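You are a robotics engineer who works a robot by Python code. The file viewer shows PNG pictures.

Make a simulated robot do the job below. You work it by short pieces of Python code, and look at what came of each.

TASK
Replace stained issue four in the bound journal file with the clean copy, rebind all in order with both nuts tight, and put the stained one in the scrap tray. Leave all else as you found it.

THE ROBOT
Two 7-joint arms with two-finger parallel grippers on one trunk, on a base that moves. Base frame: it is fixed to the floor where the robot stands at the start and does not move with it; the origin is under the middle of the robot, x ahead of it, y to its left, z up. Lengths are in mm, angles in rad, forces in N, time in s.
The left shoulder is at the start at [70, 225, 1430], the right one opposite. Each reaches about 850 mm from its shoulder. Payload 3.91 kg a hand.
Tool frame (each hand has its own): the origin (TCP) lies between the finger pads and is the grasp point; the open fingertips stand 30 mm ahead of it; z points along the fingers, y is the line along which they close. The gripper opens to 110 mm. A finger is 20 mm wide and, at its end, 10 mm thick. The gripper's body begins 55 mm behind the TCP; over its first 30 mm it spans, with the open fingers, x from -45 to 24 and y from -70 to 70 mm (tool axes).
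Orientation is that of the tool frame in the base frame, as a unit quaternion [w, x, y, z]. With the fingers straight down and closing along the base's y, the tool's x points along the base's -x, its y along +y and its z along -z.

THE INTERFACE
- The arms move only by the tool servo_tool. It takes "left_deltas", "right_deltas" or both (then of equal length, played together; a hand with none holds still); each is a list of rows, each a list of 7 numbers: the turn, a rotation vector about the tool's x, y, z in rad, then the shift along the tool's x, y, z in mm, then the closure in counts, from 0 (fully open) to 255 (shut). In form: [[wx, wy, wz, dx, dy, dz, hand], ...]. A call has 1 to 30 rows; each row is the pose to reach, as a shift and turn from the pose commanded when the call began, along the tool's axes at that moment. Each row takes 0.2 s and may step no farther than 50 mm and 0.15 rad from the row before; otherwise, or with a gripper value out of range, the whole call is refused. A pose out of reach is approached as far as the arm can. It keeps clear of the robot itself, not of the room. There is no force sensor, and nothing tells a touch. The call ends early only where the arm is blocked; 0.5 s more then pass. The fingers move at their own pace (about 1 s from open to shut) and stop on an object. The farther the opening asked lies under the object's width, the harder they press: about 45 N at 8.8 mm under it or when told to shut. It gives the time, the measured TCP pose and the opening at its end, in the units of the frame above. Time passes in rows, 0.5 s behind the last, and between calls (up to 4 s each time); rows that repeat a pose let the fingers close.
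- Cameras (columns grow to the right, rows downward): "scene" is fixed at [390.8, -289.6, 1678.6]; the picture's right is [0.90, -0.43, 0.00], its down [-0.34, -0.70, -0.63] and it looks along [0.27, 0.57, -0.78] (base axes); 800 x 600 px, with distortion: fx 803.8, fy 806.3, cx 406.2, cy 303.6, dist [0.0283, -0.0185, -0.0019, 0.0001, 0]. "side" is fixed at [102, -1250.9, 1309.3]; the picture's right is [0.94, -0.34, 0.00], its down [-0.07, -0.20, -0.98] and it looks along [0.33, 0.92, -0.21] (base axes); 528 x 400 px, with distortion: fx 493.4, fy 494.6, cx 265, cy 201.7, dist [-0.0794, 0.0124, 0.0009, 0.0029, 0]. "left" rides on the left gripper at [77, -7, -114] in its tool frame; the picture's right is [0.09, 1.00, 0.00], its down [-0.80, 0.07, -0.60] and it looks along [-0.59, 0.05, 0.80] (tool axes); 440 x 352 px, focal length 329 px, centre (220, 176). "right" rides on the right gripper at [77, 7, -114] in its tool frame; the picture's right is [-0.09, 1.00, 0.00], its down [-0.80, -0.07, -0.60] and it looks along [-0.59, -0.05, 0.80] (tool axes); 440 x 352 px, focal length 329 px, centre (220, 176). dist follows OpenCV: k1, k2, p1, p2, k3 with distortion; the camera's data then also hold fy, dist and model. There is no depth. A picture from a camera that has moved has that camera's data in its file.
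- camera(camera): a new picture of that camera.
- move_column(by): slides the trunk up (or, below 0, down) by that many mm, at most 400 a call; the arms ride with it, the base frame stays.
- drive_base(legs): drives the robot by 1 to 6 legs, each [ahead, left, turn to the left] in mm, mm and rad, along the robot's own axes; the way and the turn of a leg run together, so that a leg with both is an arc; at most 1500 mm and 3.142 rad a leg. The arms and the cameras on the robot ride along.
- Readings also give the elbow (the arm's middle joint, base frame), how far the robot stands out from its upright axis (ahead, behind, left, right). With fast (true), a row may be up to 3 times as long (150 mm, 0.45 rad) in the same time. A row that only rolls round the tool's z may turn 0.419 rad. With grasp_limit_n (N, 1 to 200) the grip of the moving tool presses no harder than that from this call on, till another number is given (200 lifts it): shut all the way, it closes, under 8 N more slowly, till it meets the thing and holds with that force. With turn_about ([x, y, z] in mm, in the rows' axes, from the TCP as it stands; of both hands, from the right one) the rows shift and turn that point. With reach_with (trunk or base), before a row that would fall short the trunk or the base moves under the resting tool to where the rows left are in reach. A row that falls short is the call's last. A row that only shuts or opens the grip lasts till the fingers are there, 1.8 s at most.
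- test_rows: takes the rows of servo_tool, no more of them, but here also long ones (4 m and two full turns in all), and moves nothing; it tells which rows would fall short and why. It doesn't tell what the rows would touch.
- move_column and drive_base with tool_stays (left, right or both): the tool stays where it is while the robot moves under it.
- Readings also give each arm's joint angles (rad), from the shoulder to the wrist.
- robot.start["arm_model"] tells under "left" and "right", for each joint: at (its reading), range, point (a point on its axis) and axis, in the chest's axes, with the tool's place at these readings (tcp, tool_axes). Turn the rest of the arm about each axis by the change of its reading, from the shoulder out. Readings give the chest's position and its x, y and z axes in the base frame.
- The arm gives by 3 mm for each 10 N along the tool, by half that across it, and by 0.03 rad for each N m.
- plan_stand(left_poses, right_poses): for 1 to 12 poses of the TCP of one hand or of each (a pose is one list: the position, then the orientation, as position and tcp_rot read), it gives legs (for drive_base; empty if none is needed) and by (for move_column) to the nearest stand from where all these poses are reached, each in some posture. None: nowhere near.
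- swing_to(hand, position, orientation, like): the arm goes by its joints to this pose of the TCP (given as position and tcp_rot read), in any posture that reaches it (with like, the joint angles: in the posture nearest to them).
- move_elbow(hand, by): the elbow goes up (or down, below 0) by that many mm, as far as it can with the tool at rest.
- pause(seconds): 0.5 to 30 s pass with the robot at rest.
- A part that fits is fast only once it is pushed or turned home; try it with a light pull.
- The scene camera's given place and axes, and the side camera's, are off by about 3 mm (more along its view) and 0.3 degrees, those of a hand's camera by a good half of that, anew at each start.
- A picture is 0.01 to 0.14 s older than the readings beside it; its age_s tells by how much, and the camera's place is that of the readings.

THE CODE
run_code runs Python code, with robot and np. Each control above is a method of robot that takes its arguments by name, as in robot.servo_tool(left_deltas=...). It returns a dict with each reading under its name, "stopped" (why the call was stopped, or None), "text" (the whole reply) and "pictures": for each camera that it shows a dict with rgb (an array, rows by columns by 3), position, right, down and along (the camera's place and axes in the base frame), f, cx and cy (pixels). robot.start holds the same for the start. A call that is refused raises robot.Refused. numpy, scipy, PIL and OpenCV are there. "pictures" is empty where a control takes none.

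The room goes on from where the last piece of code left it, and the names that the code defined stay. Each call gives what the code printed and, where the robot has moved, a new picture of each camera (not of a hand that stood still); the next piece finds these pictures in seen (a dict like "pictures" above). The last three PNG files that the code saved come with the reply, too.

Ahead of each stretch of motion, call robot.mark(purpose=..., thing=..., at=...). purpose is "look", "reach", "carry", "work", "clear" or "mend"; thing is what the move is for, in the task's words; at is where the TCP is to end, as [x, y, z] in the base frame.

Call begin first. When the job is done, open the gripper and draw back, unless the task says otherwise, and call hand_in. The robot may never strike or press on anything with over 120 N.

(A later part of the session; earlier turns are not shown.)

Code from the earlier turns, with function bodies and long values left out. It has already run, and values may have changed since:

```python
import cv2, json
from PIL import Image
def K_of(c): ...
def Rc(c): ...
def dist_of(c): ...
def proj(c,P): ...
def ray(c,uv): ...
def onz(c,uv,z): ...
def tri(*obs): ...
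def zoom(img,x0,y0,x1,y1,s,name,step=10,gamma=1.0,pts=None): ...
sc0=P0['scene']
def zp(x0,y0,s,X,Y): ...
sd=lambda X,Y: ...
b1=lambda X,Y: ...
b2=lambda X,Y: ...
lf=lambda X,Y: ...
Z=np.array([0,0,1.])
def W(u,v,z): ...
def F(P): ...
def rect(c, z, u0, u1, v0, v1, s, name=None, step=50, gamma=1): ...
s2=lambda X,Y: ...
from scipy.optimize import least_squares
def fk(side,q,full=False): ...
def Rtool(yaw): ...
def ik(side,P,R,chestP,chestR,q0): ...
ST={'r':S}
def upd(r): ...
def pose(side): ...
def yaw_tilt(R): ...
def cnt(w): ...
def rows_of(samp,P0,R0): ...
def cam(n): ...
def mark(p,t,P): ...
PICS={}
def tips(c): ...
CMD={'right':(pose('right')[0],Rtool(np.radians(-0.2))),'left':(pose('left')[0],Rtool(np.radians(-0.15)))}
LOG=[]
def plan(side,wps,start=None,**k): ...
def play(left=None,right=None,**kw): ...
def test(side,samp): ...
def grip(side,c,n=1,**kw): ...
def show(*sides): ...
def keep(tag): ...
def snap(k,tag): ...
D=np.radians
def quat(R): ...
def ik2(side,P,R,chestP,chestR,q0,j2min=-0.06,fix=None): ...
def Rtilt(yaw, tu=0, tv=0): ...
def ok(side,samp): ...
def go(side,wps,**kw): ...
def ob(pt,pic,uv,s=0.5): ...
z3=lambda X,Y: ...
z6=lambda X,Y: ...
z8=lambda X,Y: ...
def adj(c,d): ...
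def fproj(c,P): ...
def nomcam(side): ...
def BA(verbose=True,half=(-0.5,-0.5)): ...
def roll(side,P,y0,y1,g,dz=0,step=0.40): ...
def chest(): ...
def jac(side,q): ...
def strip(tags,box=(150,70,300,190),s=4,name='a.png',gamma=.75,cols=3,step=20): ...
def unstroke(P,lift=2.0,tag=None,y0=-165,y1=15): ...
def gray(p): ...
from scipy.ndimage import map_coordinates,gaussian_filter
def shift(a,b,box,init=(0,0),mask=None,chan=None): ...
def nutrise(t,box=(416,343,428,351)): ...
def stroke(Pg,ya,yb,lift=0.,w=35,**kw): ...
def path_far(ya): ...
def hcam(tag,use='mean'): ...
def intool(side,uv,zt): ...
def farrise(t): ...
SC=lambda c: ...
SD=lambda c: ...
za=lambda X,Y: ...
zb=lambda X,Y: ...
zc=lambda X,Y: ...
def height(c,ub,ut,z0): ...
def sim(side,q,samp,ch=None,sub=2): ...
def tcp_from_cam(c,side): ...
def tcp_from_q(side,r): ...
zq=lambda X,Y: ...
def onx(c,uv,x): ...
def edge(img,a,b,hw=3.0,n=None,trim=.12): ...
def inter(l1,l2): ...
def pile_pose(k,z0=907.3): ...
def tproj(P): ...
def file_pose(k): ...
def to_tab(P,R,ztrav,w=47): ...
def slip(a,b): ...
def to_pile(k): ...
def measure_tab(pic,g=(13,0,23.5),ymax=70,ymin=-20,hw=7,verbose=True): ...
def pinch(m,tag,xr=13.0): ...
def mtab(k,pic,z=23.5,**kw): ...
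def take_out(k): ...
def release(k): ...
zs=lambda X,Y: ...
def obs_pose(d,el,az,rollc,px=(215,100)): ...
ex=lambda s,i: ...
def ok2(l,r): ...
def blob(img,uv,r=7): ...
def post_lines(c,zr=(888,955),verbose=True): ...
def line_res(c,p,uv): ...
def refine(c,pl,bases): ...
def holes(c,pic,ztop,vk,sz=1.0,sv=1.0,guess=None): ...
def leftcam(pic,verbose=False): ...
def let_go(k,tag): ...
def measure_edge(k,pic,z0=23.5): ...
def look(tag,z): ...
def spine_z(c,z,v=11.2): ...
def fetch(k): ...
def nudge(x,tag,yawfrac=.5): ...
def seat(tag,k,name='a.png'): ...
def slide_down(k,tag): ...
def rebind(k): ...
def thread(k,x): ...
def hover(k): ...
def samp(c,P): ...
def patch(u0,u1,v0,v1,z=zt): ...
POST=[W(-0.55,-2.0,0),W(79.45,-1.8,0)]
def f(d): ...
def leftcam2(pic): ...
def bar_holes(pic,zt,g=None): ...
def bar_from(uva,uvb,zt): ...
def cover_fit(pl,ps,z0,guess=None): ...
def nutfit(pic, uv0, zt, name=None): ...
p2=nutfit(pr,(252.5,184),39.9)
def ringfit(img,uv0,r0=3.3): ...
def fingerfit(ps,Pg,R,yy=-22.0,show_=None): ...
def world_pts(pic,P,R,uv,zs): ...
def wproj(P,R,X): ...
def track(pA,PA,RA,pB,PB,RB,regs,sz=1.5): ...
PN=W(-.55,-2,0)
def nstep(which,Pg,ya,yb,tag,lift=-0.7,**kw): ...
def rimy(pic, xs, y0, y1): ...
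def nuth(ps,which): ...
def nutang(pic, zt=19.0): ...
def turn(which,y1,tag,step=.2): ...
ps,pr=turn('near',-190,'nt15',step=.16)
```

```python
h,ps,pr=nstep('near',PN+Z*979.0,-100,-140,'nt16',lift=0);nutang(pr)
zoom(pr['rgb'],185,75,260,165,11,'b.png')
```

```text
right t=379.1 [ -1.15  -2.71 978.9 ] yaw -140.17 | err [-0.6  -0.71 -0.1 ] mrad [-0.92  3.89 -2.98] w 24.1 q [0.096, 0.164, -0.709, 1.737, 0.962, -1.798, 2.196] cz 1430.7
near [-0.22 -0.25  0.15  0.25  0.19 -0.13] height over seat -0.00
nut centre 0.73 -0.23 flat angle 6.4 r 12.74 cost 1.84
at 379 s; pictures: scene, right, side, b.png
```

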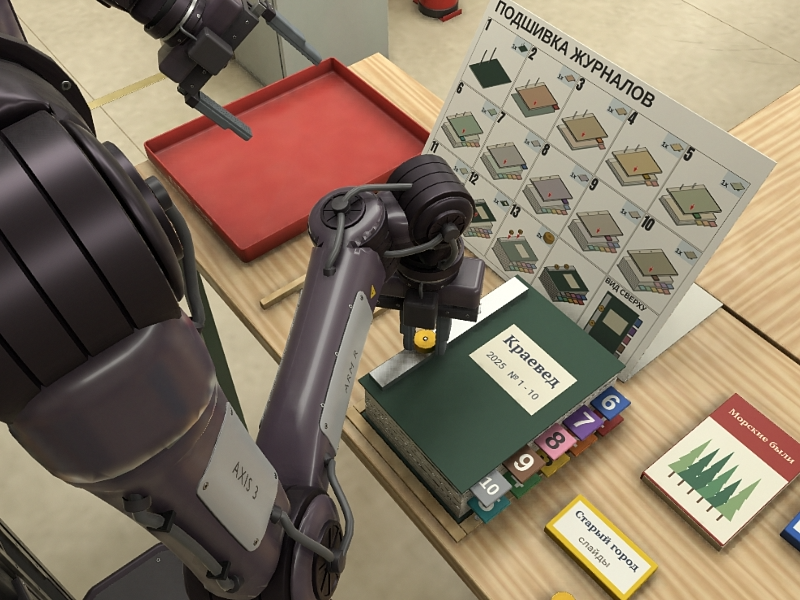

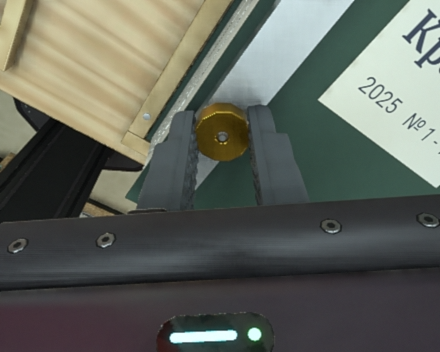

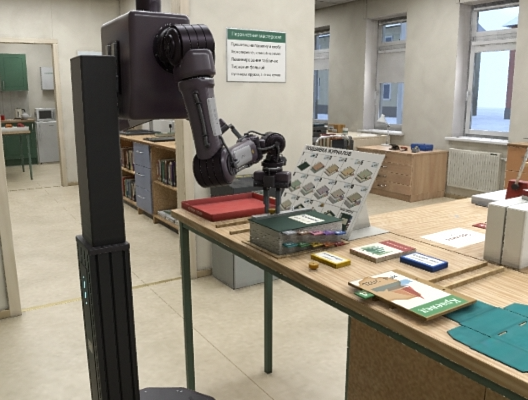

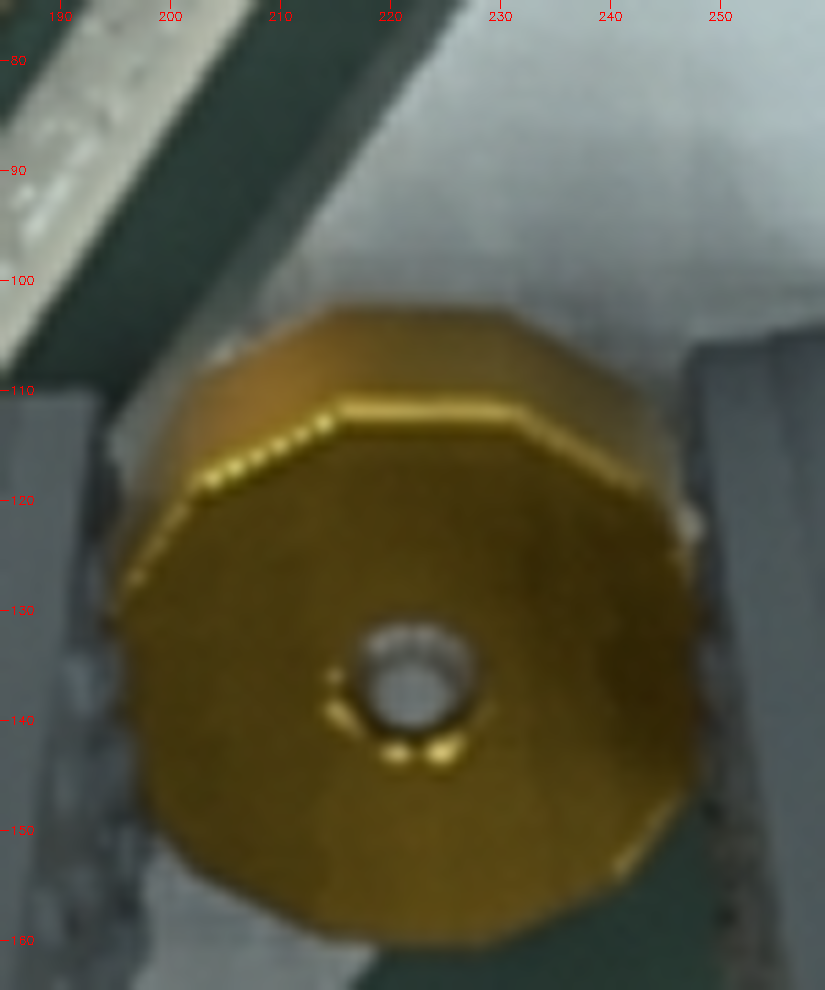

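```python
tags=['d','e','f','g','g2','h0','nt9','nt10','nt11','nt12','nt13','nt14','nt15','nt16']
ims=[]
for t in tags:
    p=PICS[t+'_right'];im=cv2.resize(p['rgb'][100:170,192:252],None,fx=4,fy=4,interpolation=cv2.INTER_CUBIC).copy()
    im=(255*(im/255.)**.7).astype(np.uint8)
    cv2.putText(im,'%s %.0f w%.1f'%(t,np.degrees(yaw_tilt(p['cmd'][1])[0]) if 'cmd' in p else 0,p.get('w',0)),(2,14),0,.5,(255,0,0),1);ims.append(im)
ims+=[np.zeros_like(ims[0])]*(15-len(ims))
Image.fromarray(np.vstack([np.hstack(ims[i:i+5]) for i in (0,5,10)])).save('a.png')
ims=[cv2.resize(p['rgb'][322:360,405:445],None,fx=9,fy=9,interpolation=cv2.INTER_CUBIC) for p in (sc0,PICS['d_scene'],PICS['nt12_scene'],PICS['nt13_scene'],PICS['nt14_scene'],PICS['nt16_scene'])]
Image.fromarray(np.vstack([np.hstack(ims[:3]),np.hstack(ims[3:])])).save('b.png')
```

```text
at 379 s; pictures: a.png, b.png
```

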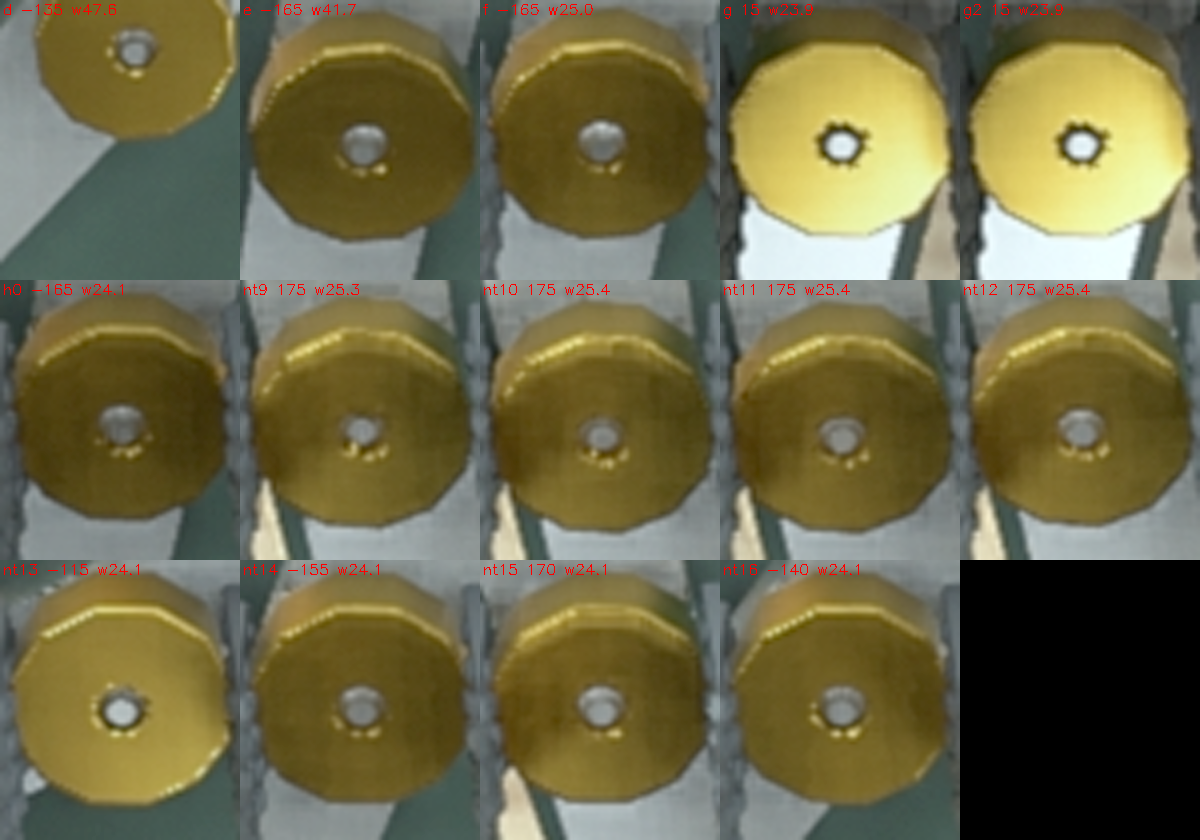

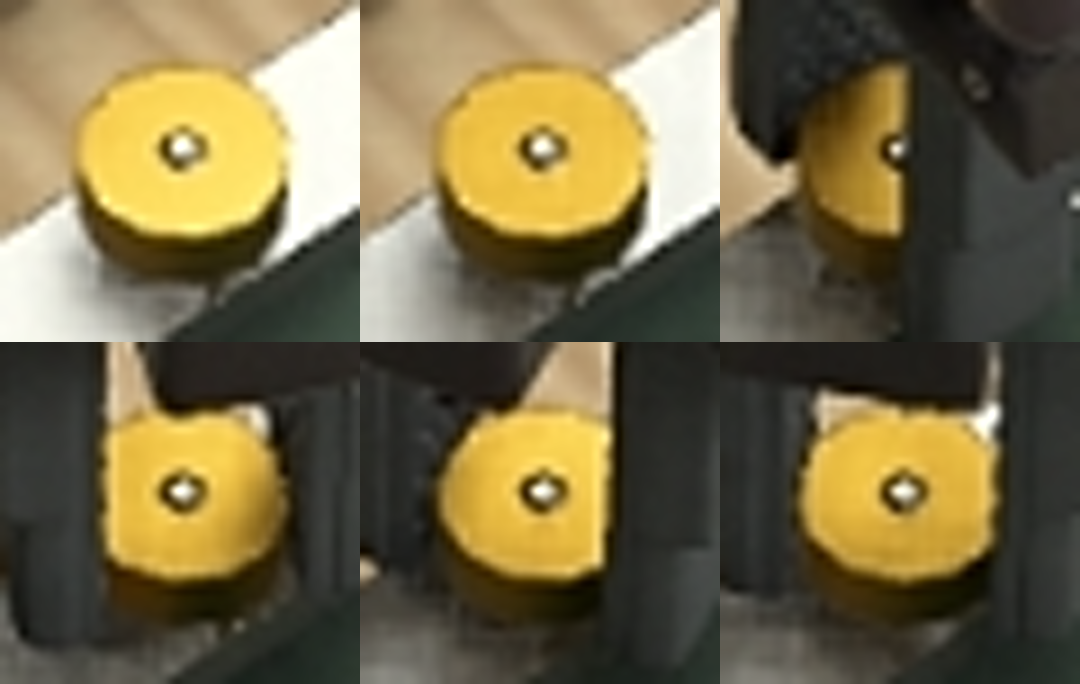

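```python
xs=range(418,431)
b=rimy(PICS['d_scene'],xs,342,351)
for t in ('0','g2','h1','nt6','nt13','nt14','nt16'):
    d=b-rimy(PICS[t+'_scene'],xs,342,351);print(t,d,'%.2f'%(d.mean()/.54))
for t in ('d','nt13','nt14','nt16'):
    print(t,shift(PICS['d_scene'],PICS[t+'_scene'],(420,333,430,343)),shift(PICS['d_scene'],PICS[t+'_scene'],(500,350,560,400)),shift(PICS['d_scene'],PICS[t+'_scene'],(372,370,400,392)))
for t in ('e','f','h0'): nutang(PICS[t+'_right'])
```

```text
0 [-0.02 -0.01  0.01 -0.03 -0.02 -0.03 -0.03  0.01  0.02  0.02 -0.01 -0.04  0.01] -0.02
g2 [ 0.04 -0.09  0.26  0.21  0.37  0.22  0.06  0.08  0.15  0.26  0.21  0.33  0.27] 0.34
h1 [0.27 0.02 0.46 0.54 0.5  0.47 0.27 0.25 0.37 0.47 0.5  0.72 0.35] 0.74
nt6 [1.31 0.95 1.48 1.52 1.29 1.16 1.04 0.94 1.16 1.23 1.22 1.23 1.13] 2.23
nt13 [-0.49 -0.09  0.31  0.12  0.11 -0.19 -0.29 -0.07  0.12  0.08  0.02 -0.14 -0.34] -0.12
nt14 [-0.03  0.03  0.16  0.05  0.   -0.02 -0.05  0.02  0.05 -0.08 -0.22 -0.05  0.04] -0.01
nt16 [-0.23 -0.26  0.17  0.22  0.16 -0.16 -0.22 -0.35 -0.08  0.07  0.02 -0.07 -0.37] -0.16
d (array([ 0., -0.]), 0.0) (array([0., 0.]), 0.0) (array([-0., -0.]), 0.0)
nt13 (array([0.05, 0.22]), 9.8) (array([-0.17,  0.5 ]), 3.6) (array([-0.42,  0.51]), 19.0)
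nt14 (array([0.11, 0.25]), 8.7) (array([-0.14,  0.48]), 3.7) (array([-0.25,  0.55]), 13.3)
nt16 (array([0.23, 0.31]), 9.9) (array([-0.13,  0.47]), 3.6) (array([-0.26,  0.55]), 18.3)
nut centre 0.60 0.28 flat angle 30.0 r 12.70 cost 0.54
nut centre 1.04 0.07 flat angle 0.3 r 12.68 cost 0.97
nut centre 0.63 0.05 flat angle 6.7 r 12.65 cost 0.43
at 379 s; pictures: none, as the robot has not moved
```

```python
ps,pr=turn('near',-190,'nt17',step=.22)
zoom(pr['rgb'],185,75,260,165,11,'b.png')
```

```text
right t=380.3 [ -1.23  -2.18 978.8 ] yaw 170.19 | err [-0.68 -0.18 -0.2 ] mrad [0.4  1.96 3.26] w 24.1 q [0.194, 0.202, -0.836, 1.679, 1.267, -1.864, 2.873] cz 1429.9
nut centre 0.53 -0.16 flat angle 5.5 r 12.91 cost 2.78
near [-0.04 -0.11 -0.12 -0.06  0.04 -0.03] height over seat -0.09
at 380 s; pictures: scene, right, side, b.png
```

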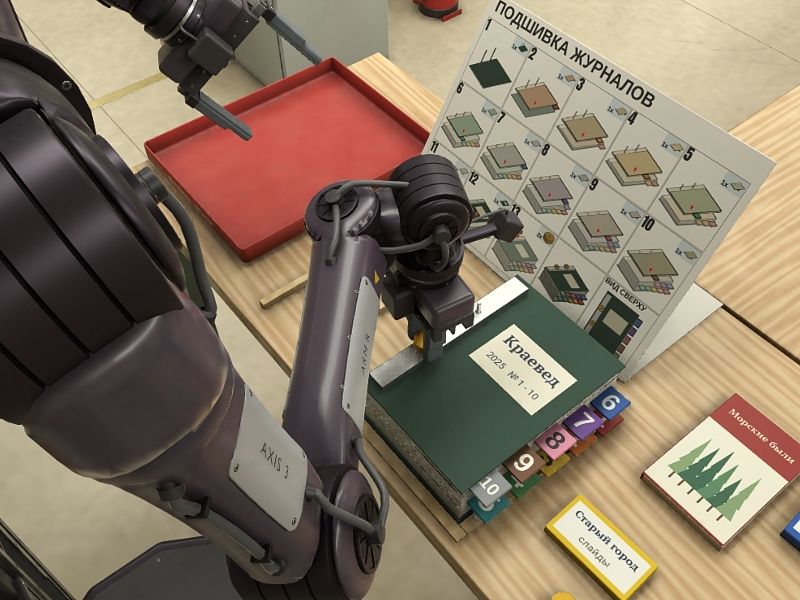

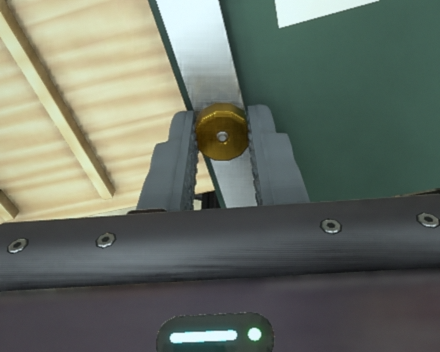

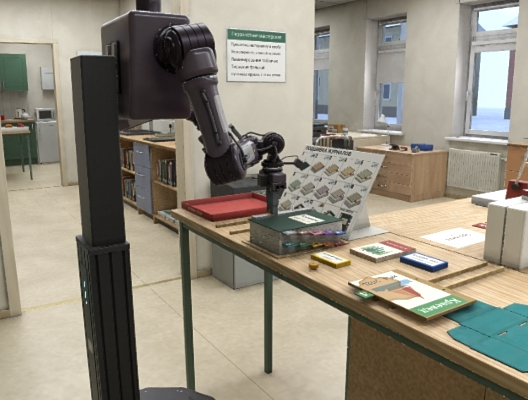

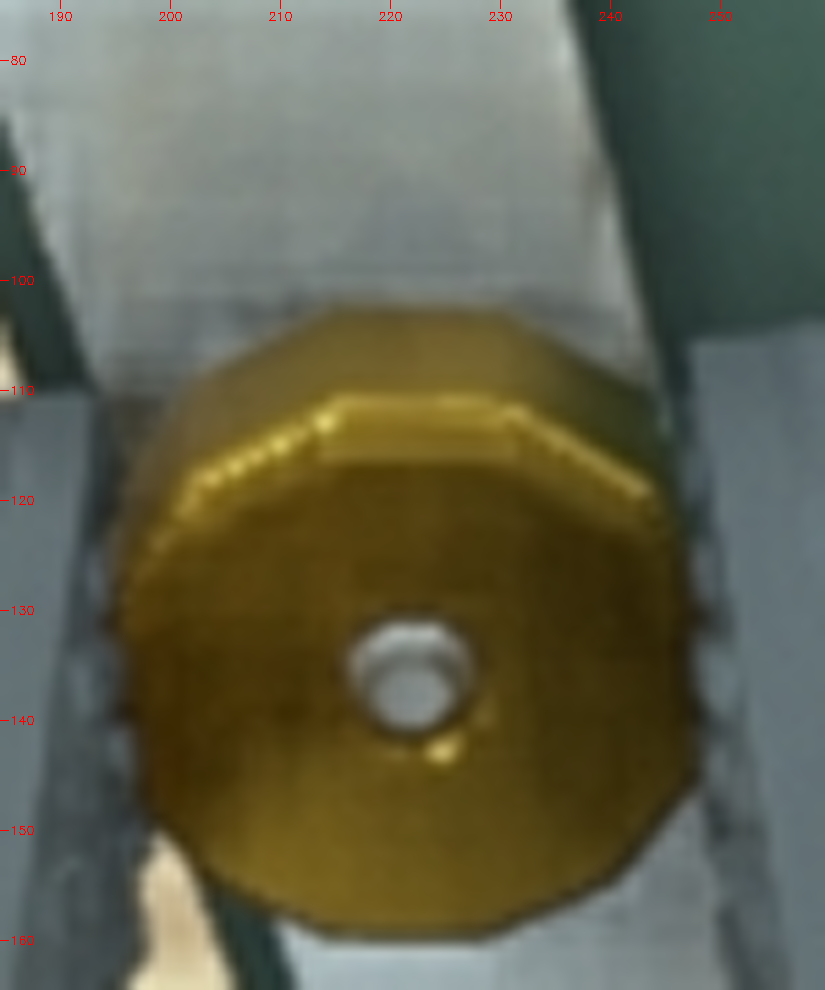

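```python
h,ps,pr=nstep('near',PN+Z*978.8,-10,-110,'nt18',lift=-.2);nutang(pr)
zoom(pr['rgb'],185,75,260,165,11,'b.png')
```

```text
right t=385.4 [  0.6   -1.37 978.3 ] yaw -109.74 | err [ 1.15  0.63 -0.3 ] mrad [-3.52 -1.9   4.62] w 24.1 q [0.047, 0.145, -0.646, 1.766, 0.784, -1.77, 1.784] cz 1430.0
near [-0.39 -0.42 -0.08  0.07  0.   -0.19] height over seat -0.31
nut centre 0.17 -0.22 flat angle 8.9 r 13.08 cost 4.92
at 385 s; pictures: scene, right, side, b.png
```

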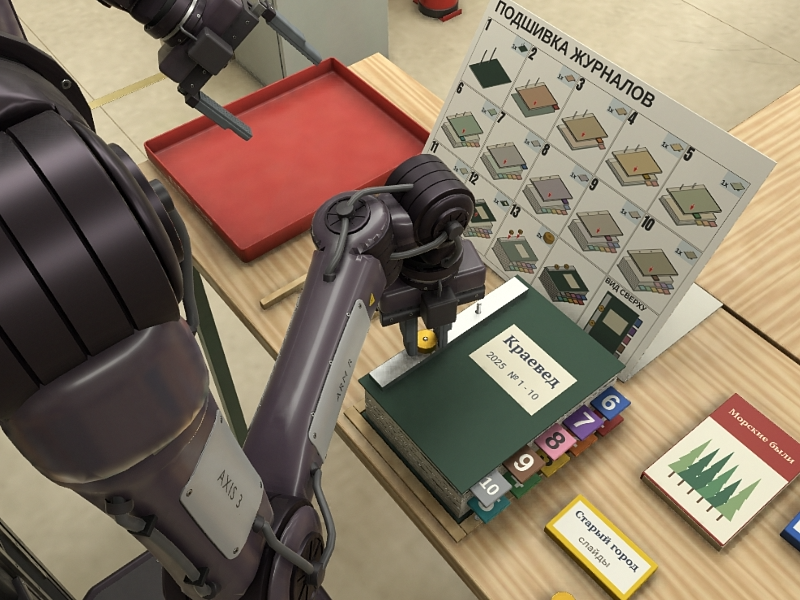

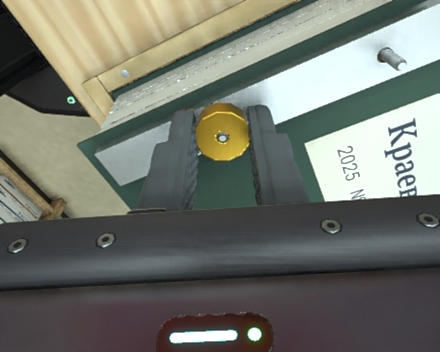

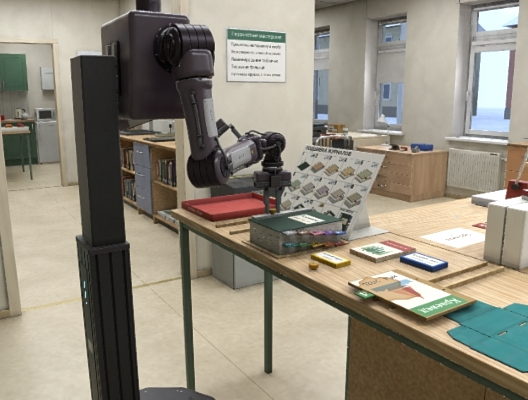

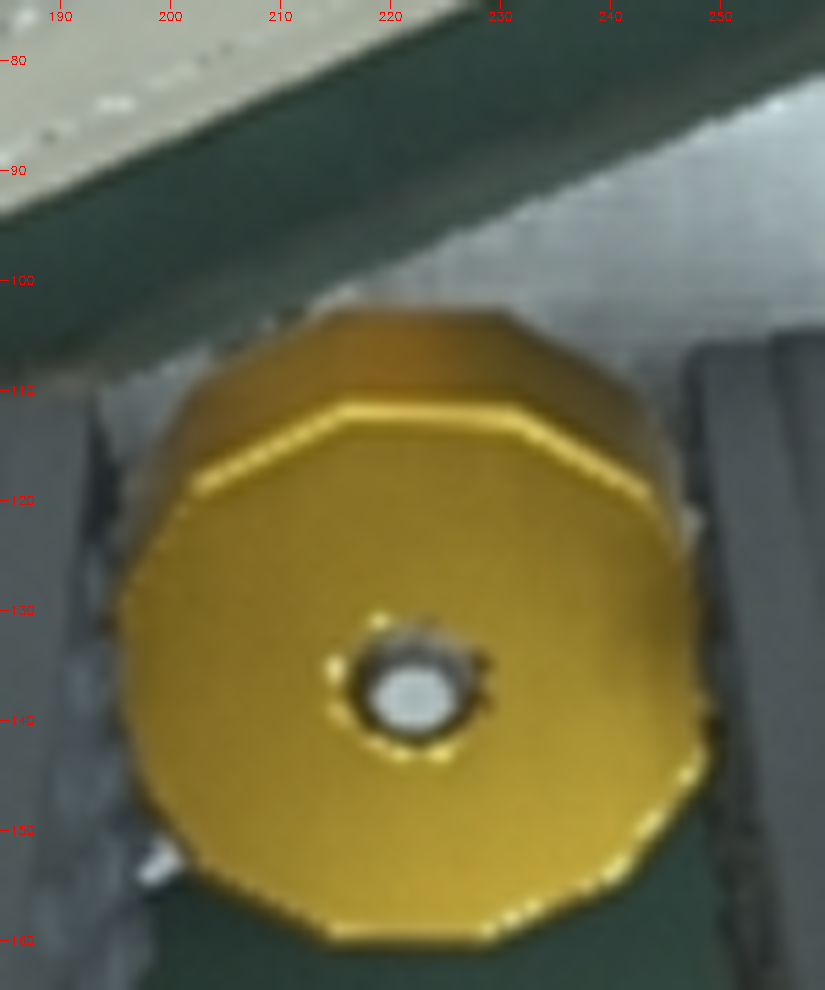

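```python
ps,pr=turn('near',-190,'nt19',step=.28)
zoom(pr['rgb'],185,75,260,165,11,'b.png')
print(shift(PICS['d_scene'],ps,(500,350,560,400)),shift(PICS['d_scene'],ps,(372,370,400,392)),shift(PICS['nt0_scene'],ps,(500,278,530,296)))
```

```text
right t=386.7 [  0.92  -1.35 977.9 ] yaw 170.07 | err [ 1.47  0.65 -0.7 ] mrad [-1.96  0.4   1.27] w 25.6 q [0.188, 0.201, -0.826, 1.682, 1.241, -1.859, 2.892] cz 1429.9
nut centre 0.04 -0.10 flat angle 9.2 r 12.81 cost 1.69
near [-0.48 -0.37 -0.21 -0.14 -0.06 -0.22] height over seat -0.46
(array([-0.17,  0.63]), 4.1) (array([-0.38,  0.67]), 15.0) (array([-0.05,  0.3 ]), 3.1)
at 387 s; pictures: scene, right, side, b.png
```

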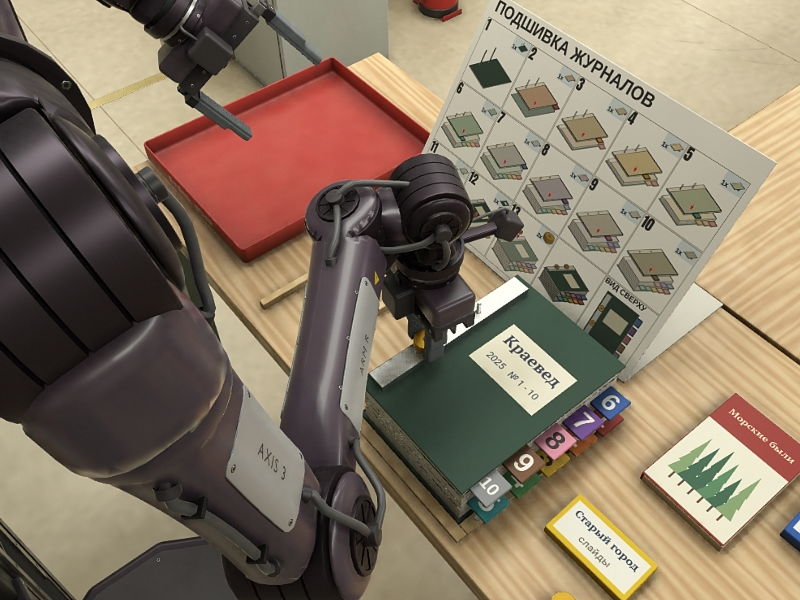

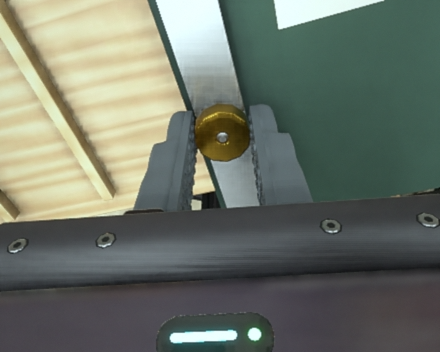

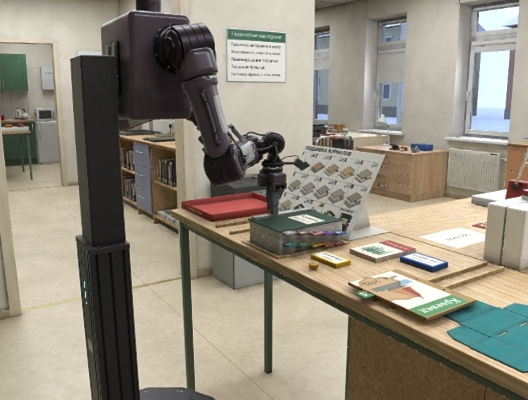

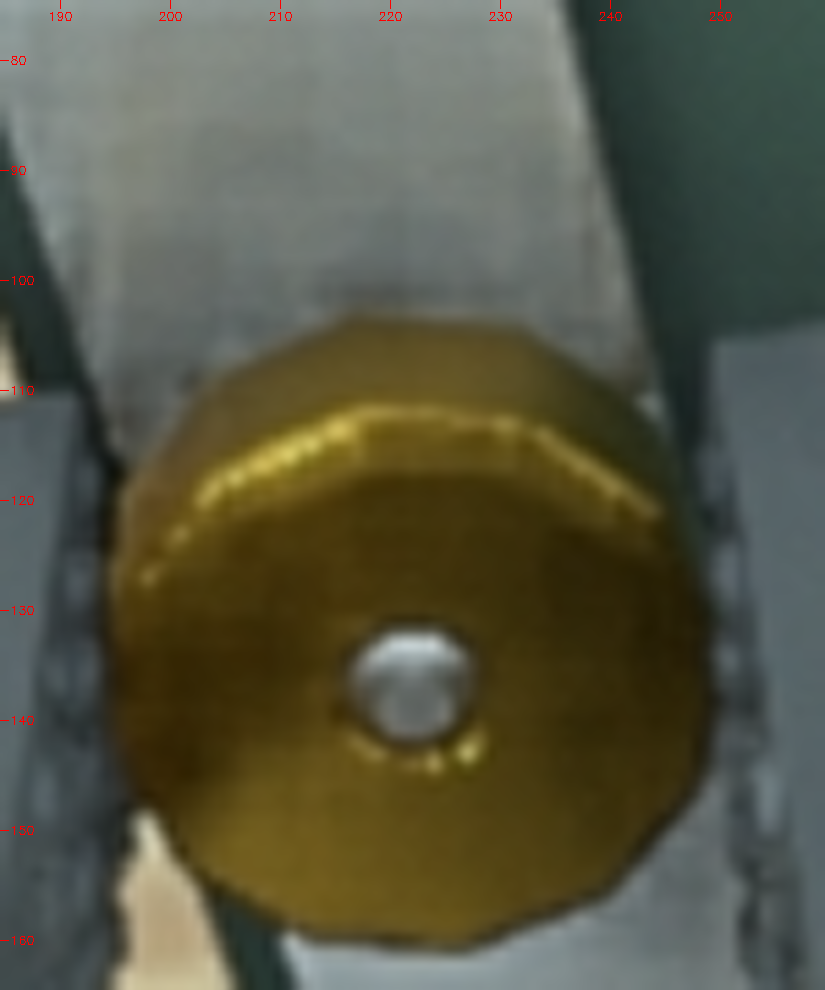

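```python
h,ps,pr=nstep('near',PN+Z*978.5,-118,-138,'nt20',lift=0);nutang(pr)
zoom(pr['rgb'],185,75,260,165,11,'b.png')
print(shift(PICS['d_scene'],ps,(500,350,560,400)))
xs=range(418,431);b=rimy(PICS['d_scene'],xs,342,351)
for t in ('nt16','nt18','nt20'):
    d=b-rimy(PICS[t+'_scene'],xs,342,351);print(t,'%.2f'%(d.mean()/.54))
```

```text
right t=390.1 [  0.26  -1.5  978.1 ] yaw -137.56 | err [ 0.81  0.5  -0.4 ] mrad [ 2.43 -1.44  7.74] w 25.7 q [0.08, 0.157, -0.688, 1.745, 0.92, -1.787, 2.171] cz 1429.9
near [-0.37 -0.34 -0.18 -0.12 -0.04 -0.22] height over seat -0.40
nut centre 0.48 -0.32 flat angle 3.7 r 12.69 cost 2.09
(array([-0.18,  0.61]), 3.3)
nt16 -0.16
nt18 -0.48
nt20 -0.53
at 390 s; pictures: scene, right, side, b.png
```

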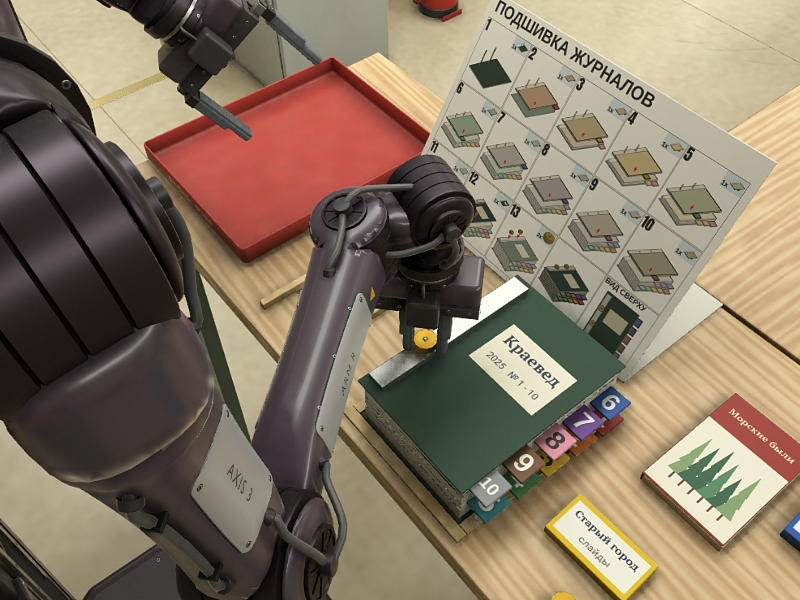

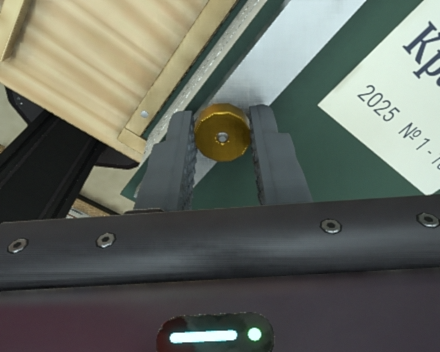

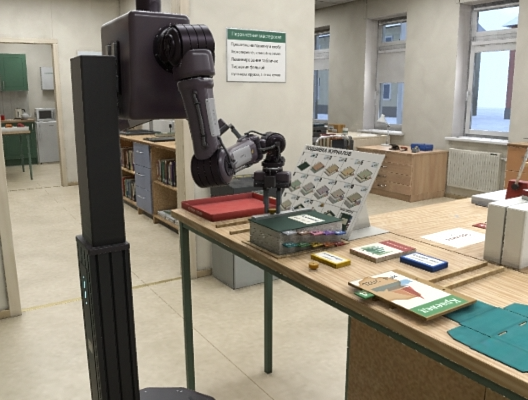

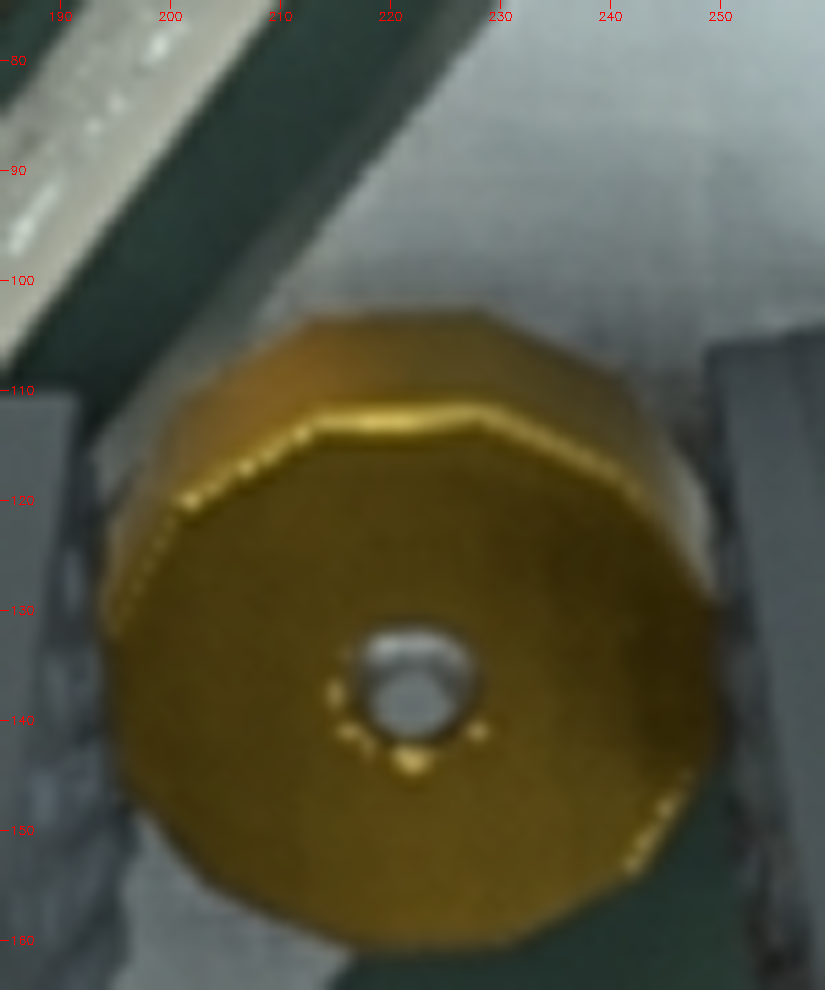

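```python
import linecache
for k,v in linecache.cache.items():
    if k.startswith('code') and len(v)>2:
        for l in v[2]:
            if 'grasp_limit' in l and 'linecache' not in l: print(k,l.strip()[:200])
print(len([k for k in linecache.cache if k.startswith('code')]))
# second nut from the earlier hand picture
p=PICS['nt0_right'];print(nutang.__name__)
pts=[tproj(p2+13.2*np.array([np.cos(a),np.sin(a),0])) for a in np.radians(np.arange(15,375,30))]
zoom(p['rgb'],222,150,285,210,14,'b.png',pts=pts)
```

```text
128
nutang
at 390 s; pictures: b.png
```

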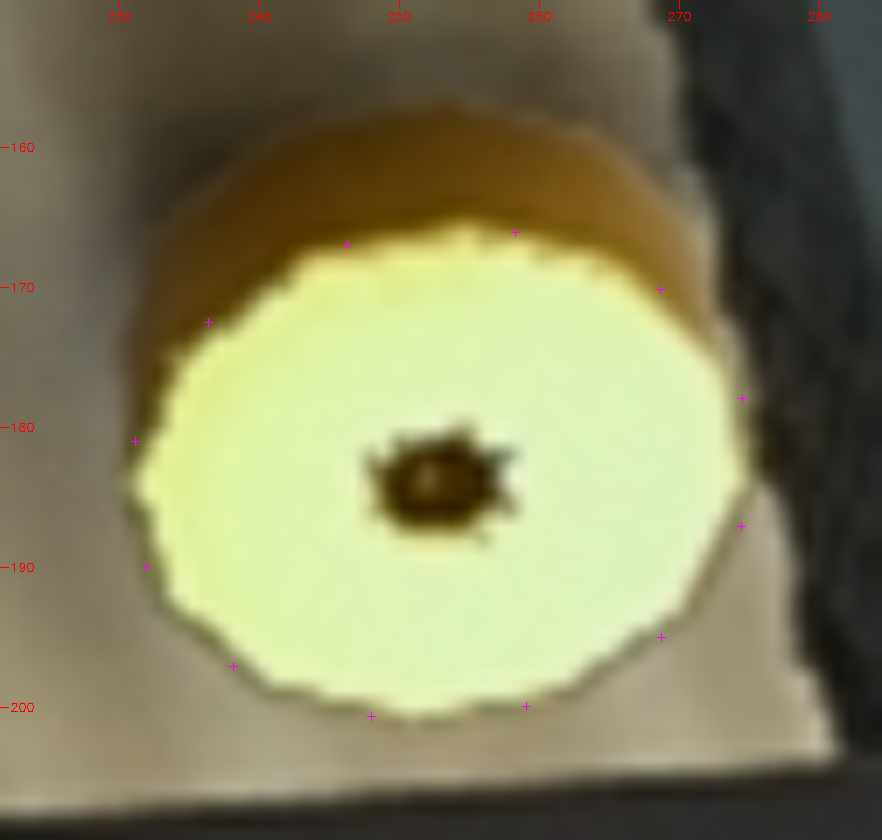

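```python
P0,R0=CMD['right'];Rn=Rtool(D(-120));Pn=W(-59.3,-287.9,894.0)
spr=[(P0,R0,cnt(40))]+plan('right',[dict(P=P0+Z*10,v=12,g=cnt(40)),dict(P=np.r_[P0[:2],1008],b=16,v=24),dict(P=np.r_[Pn[:2],1008],R=Rn,b=55,v=42),dict(P=Pn+Z*18,v=30),dict(P=Pn,v=8)])
print(np.array([np.r_[F(s[0]),np.degrees(yaw_tilt(s[1])[0])] for s in spr]))
print(sim('right',ST['r']['right_joint angles'],spr)[-1]);ok('right',spr)
mark('clear','nut of the near post',np.r_[P0[:2],1008])
play(right=spr[:1])
mark('reach','nut of the far post',Pn)
play(right=spr[1:]);show('right')
pr=snap('right','nu1');ps=snap('scene','nu1');p=nutfit(pr,(222,137),19.0);nutang(pr)
zoom(pr['rgb'],170,85,275,185,9,'b.png')
d=b-rimy(ps,xs,342,351);print('near height %.2f'%(d.mean()/.54))
zoom(ps['rgb'],395,280,505,370,9,'a.png')
```

```text
[[  -0.55   -2.    978.5  -138.  ]
 [  -0.55   -2.    987.01 -138.  ]
 [  -1.14   -4.87 1004.81 -138.  ]
 [  -7.61  -36.34 1008.   -135.84]
 [ -15.79  -76.18 1008.   -133.33]
 [ -23.98 -116.03 1008.   -130.82]
 [ -32.17 -155.88 1008.   -128.31]
 [ -40.36 -195.73 1008.   -125.8 ]
 [ -48.55 -235.58 1007.99 -123.29]
 [ -55.98 -271.72  998.19 -120.33]
 [ -59.02 -286.54  974.02 -120.  ]
 [ -59.3  -287.9   945.06 -120.  ]
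 [ -59.3  -287.9   918.55 -120.  ]
 [ -59.3  -287.9   908.11 -120.  ]
 [ -59.3  -287.9   900.36 -120.  ]
 [ -59.3  -287.9   894.   -120.  ]]
[-0.1  -0.12  0.4   1.64  0.81 -1.47  0.88  0.  ]
right t=394.9 [ -60.39 -288.33  892.5 ] yaw -119.92 | err [-1.09 -0.43 -1.5 ] mrad [-3.67 -1.59  1.35] w 39.9 q [-0.108, -0.126, 0.407, 1.648, 0.787, -1.464, 0.887] cz 1429.2
hole (array([221.55, 139.52]), np.float64(104.35238095238097)) [-0.66 -0.37 19.  ]
nut centre -1.16 -0.51 flat angle 6.6 r 12.96 cost 0.81
near height -0.53
at 395 s; pictures: scene, right, side, b.png, a.png
```

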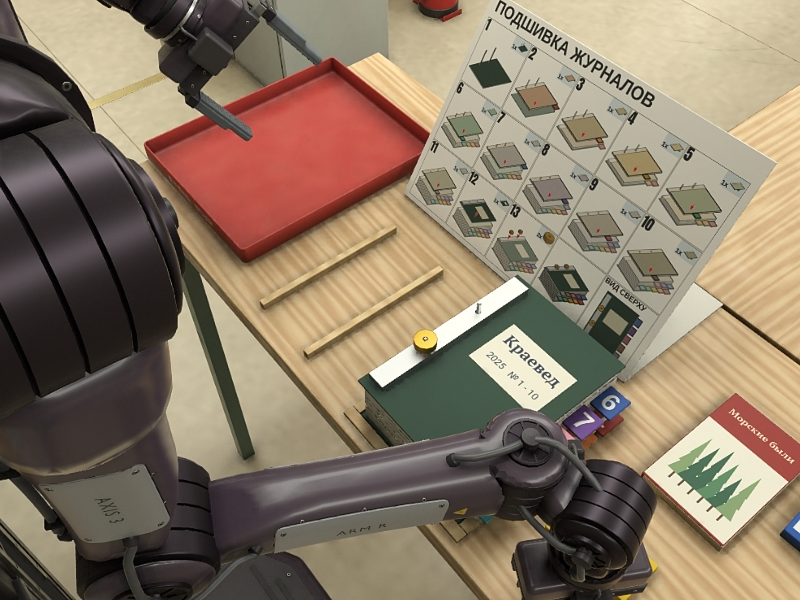

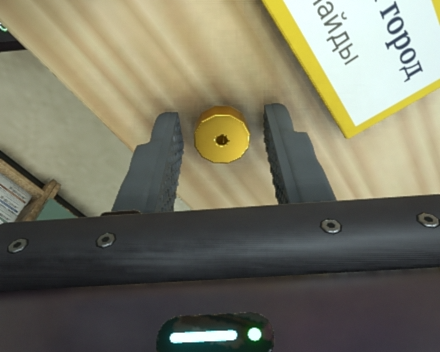

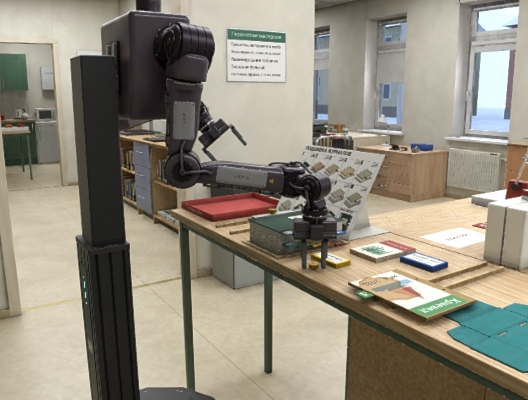

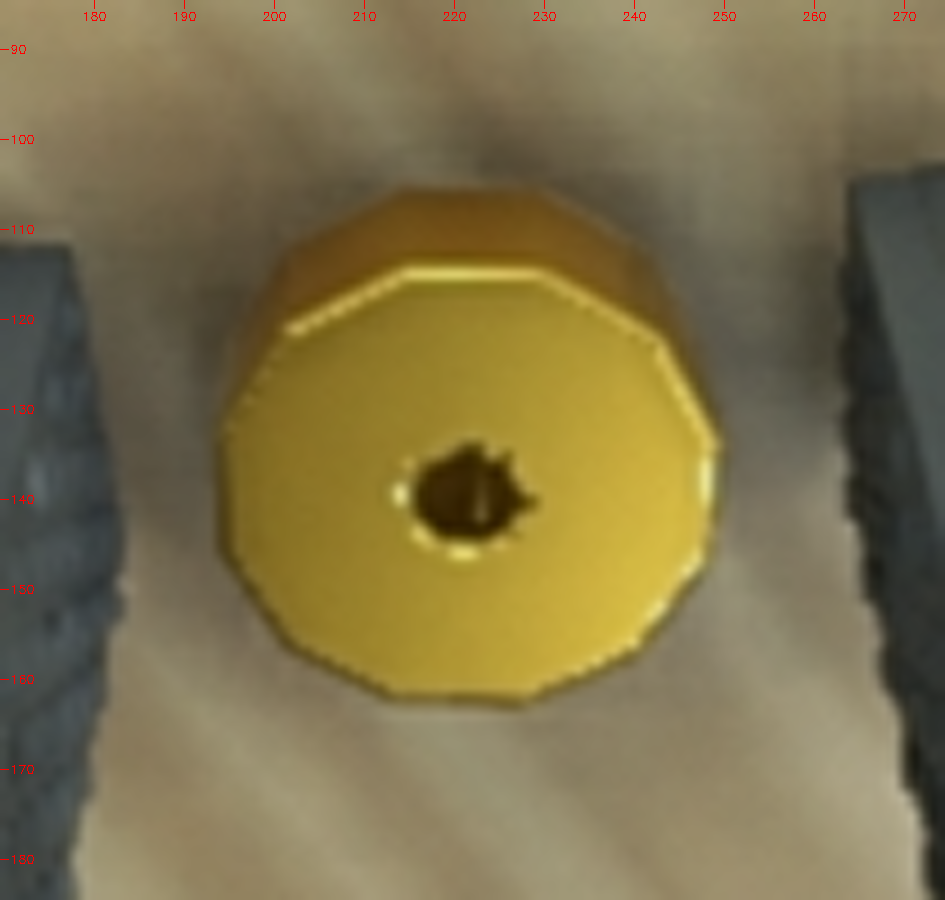

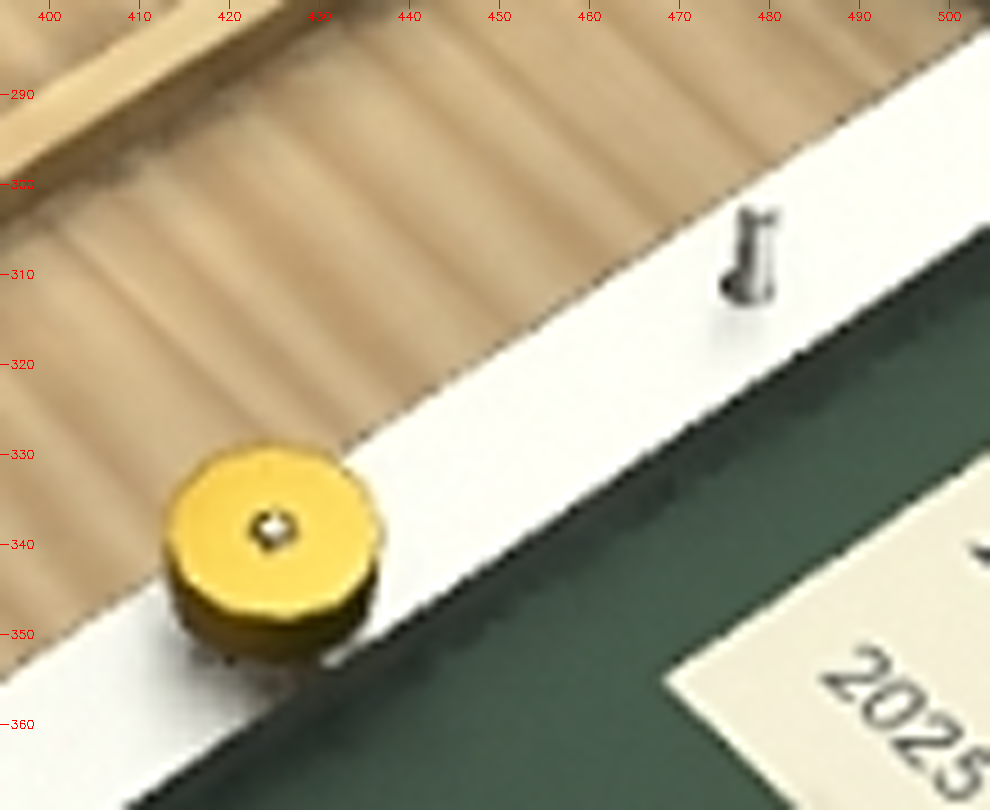

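```python
P0,R0=CMD['right']
play(right=[(P0+R0@np.array([-.7,-.3,0]),R0,255)]);show('right')
pr=snap('right','nu2');p=nutfit(pr,(222,137),19.0);nutang(pr)
assert 23<ST['r']['right_gripper_width']<26.5
P0,R0=CMD['right'];Rh=Rtool(D(-42));PF=W(79.45,-1.8,0);Ph=PF+Z*1031
sp=plan('right',[dict(P=np.r_[P0[:2],1031],v=36,b=60),dict(P=Ph,R=Rh,v=36,wr=.14)],acc=.35)
print(np.array([np.r_[F(s[0]),np.degrees(yaw_tilt(s[1])[0])] for s in sp]))
o=sim('right',ST['r']['right_joint angles'],sp);print(o[-1],o[:,1].min())
ok('right',sp);mark('carry','nut of the far post',PF+Z*982)
play(right=sp);show('right')
pr=snap('right','nu3');ps=snap('scene','nu3');p=nutfit(pr,(222,137),19.0);nutang(pr)
P,R=pose('right')
pts=[tproj(R.T@(POST[1]+Z*z-P)) for z in (959.3,944)]
zoom(pr['rgb'],185,70,260,165,11,'b.png',pts=pts)
pts=fingerfit(ps,PF+Z*1030.3,Rh)+[.55,-.1];print(pts)
zoom(ps['rgb'],460,272,505,315,20,'a.png',step=5,pts=pts)
```

```text
right t=395.8 [ -59.96 -289.98  893.4 ] yaw -120.08 | err [-0.05 -1.62 -0.6 ] mrad [-1.84 -0.79 -1.45] w 25.5 q [-0.108, -0.129, 0.412, 1.655, 0.785, -1.47, 0.881] cz 1429.2
hole (array([222.26, 136.23]), np.float64(105.84166666666667)) [ 1.06  0.11 19.  ]
nut centre 0.61 -0.05 flat angle 7.7 r 12.81 cost 1.02
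[[ -59.91 -288.36  901.26 -120.  ]
 [ -59.91 -288.36  923.02 -120.  ]
 [ -59.91 -288.36  957.22 -120.  ]
 [ -58.84 -286.16  992.79 -120.  ]
 [ -51.61 -271.3  1019.5  -118.17]
 [ -41.72 -250.96 1029.32 -110.23]
 [ -28.22 -223.2  1031.   -102.26]
 [ -13.98 -193.92 1031.    -94.29]
 [   0.26 -164.64 1031.    -86.33]
 [  14.49 -135.36 1031.    -78.36]
 [  28.73 -106.09 1031.    -70.39]
 [  42.97  -76.81 1031.    -62.42]
 [  57.21  -47.53 1031.    -54.45]
 [  69.55  -22.17 1031.    -47.54]
 [  76.96   -6.92 1031.    -43.39]
 [  79.45   -1.8  1031.    -42.  ]]
[ 0.24  0.01 -0.45  1.62  0.39 -1.86  0.79  0.  ] -0.09982241008309854
right t=399.5 [  80.59   -2.85 1029.6 ] yaw -42.21 | err [ 1.14 -1.05 -1.4 ] mrad [ 0.93  1.77 -3.7 ] w 25.5 q [0.234, 0.007, -0.44, 1.634, 0.379, -1.862, 0.798] cz 1430.5
hole (array([222.15, 136.36]), np.float64(98.03076923076924)) [ 1.    0.05 19.  ]
nut centre 1.35 0.06 flat angle 6.3 r 12.28 cost 1.92
[[490.47 296.59]
 [491.4  289.37]
 [472.13 295.83]
 [472.86 288.61]]
at 400 s; pictures: scene, right, side, b.png, a.png
```

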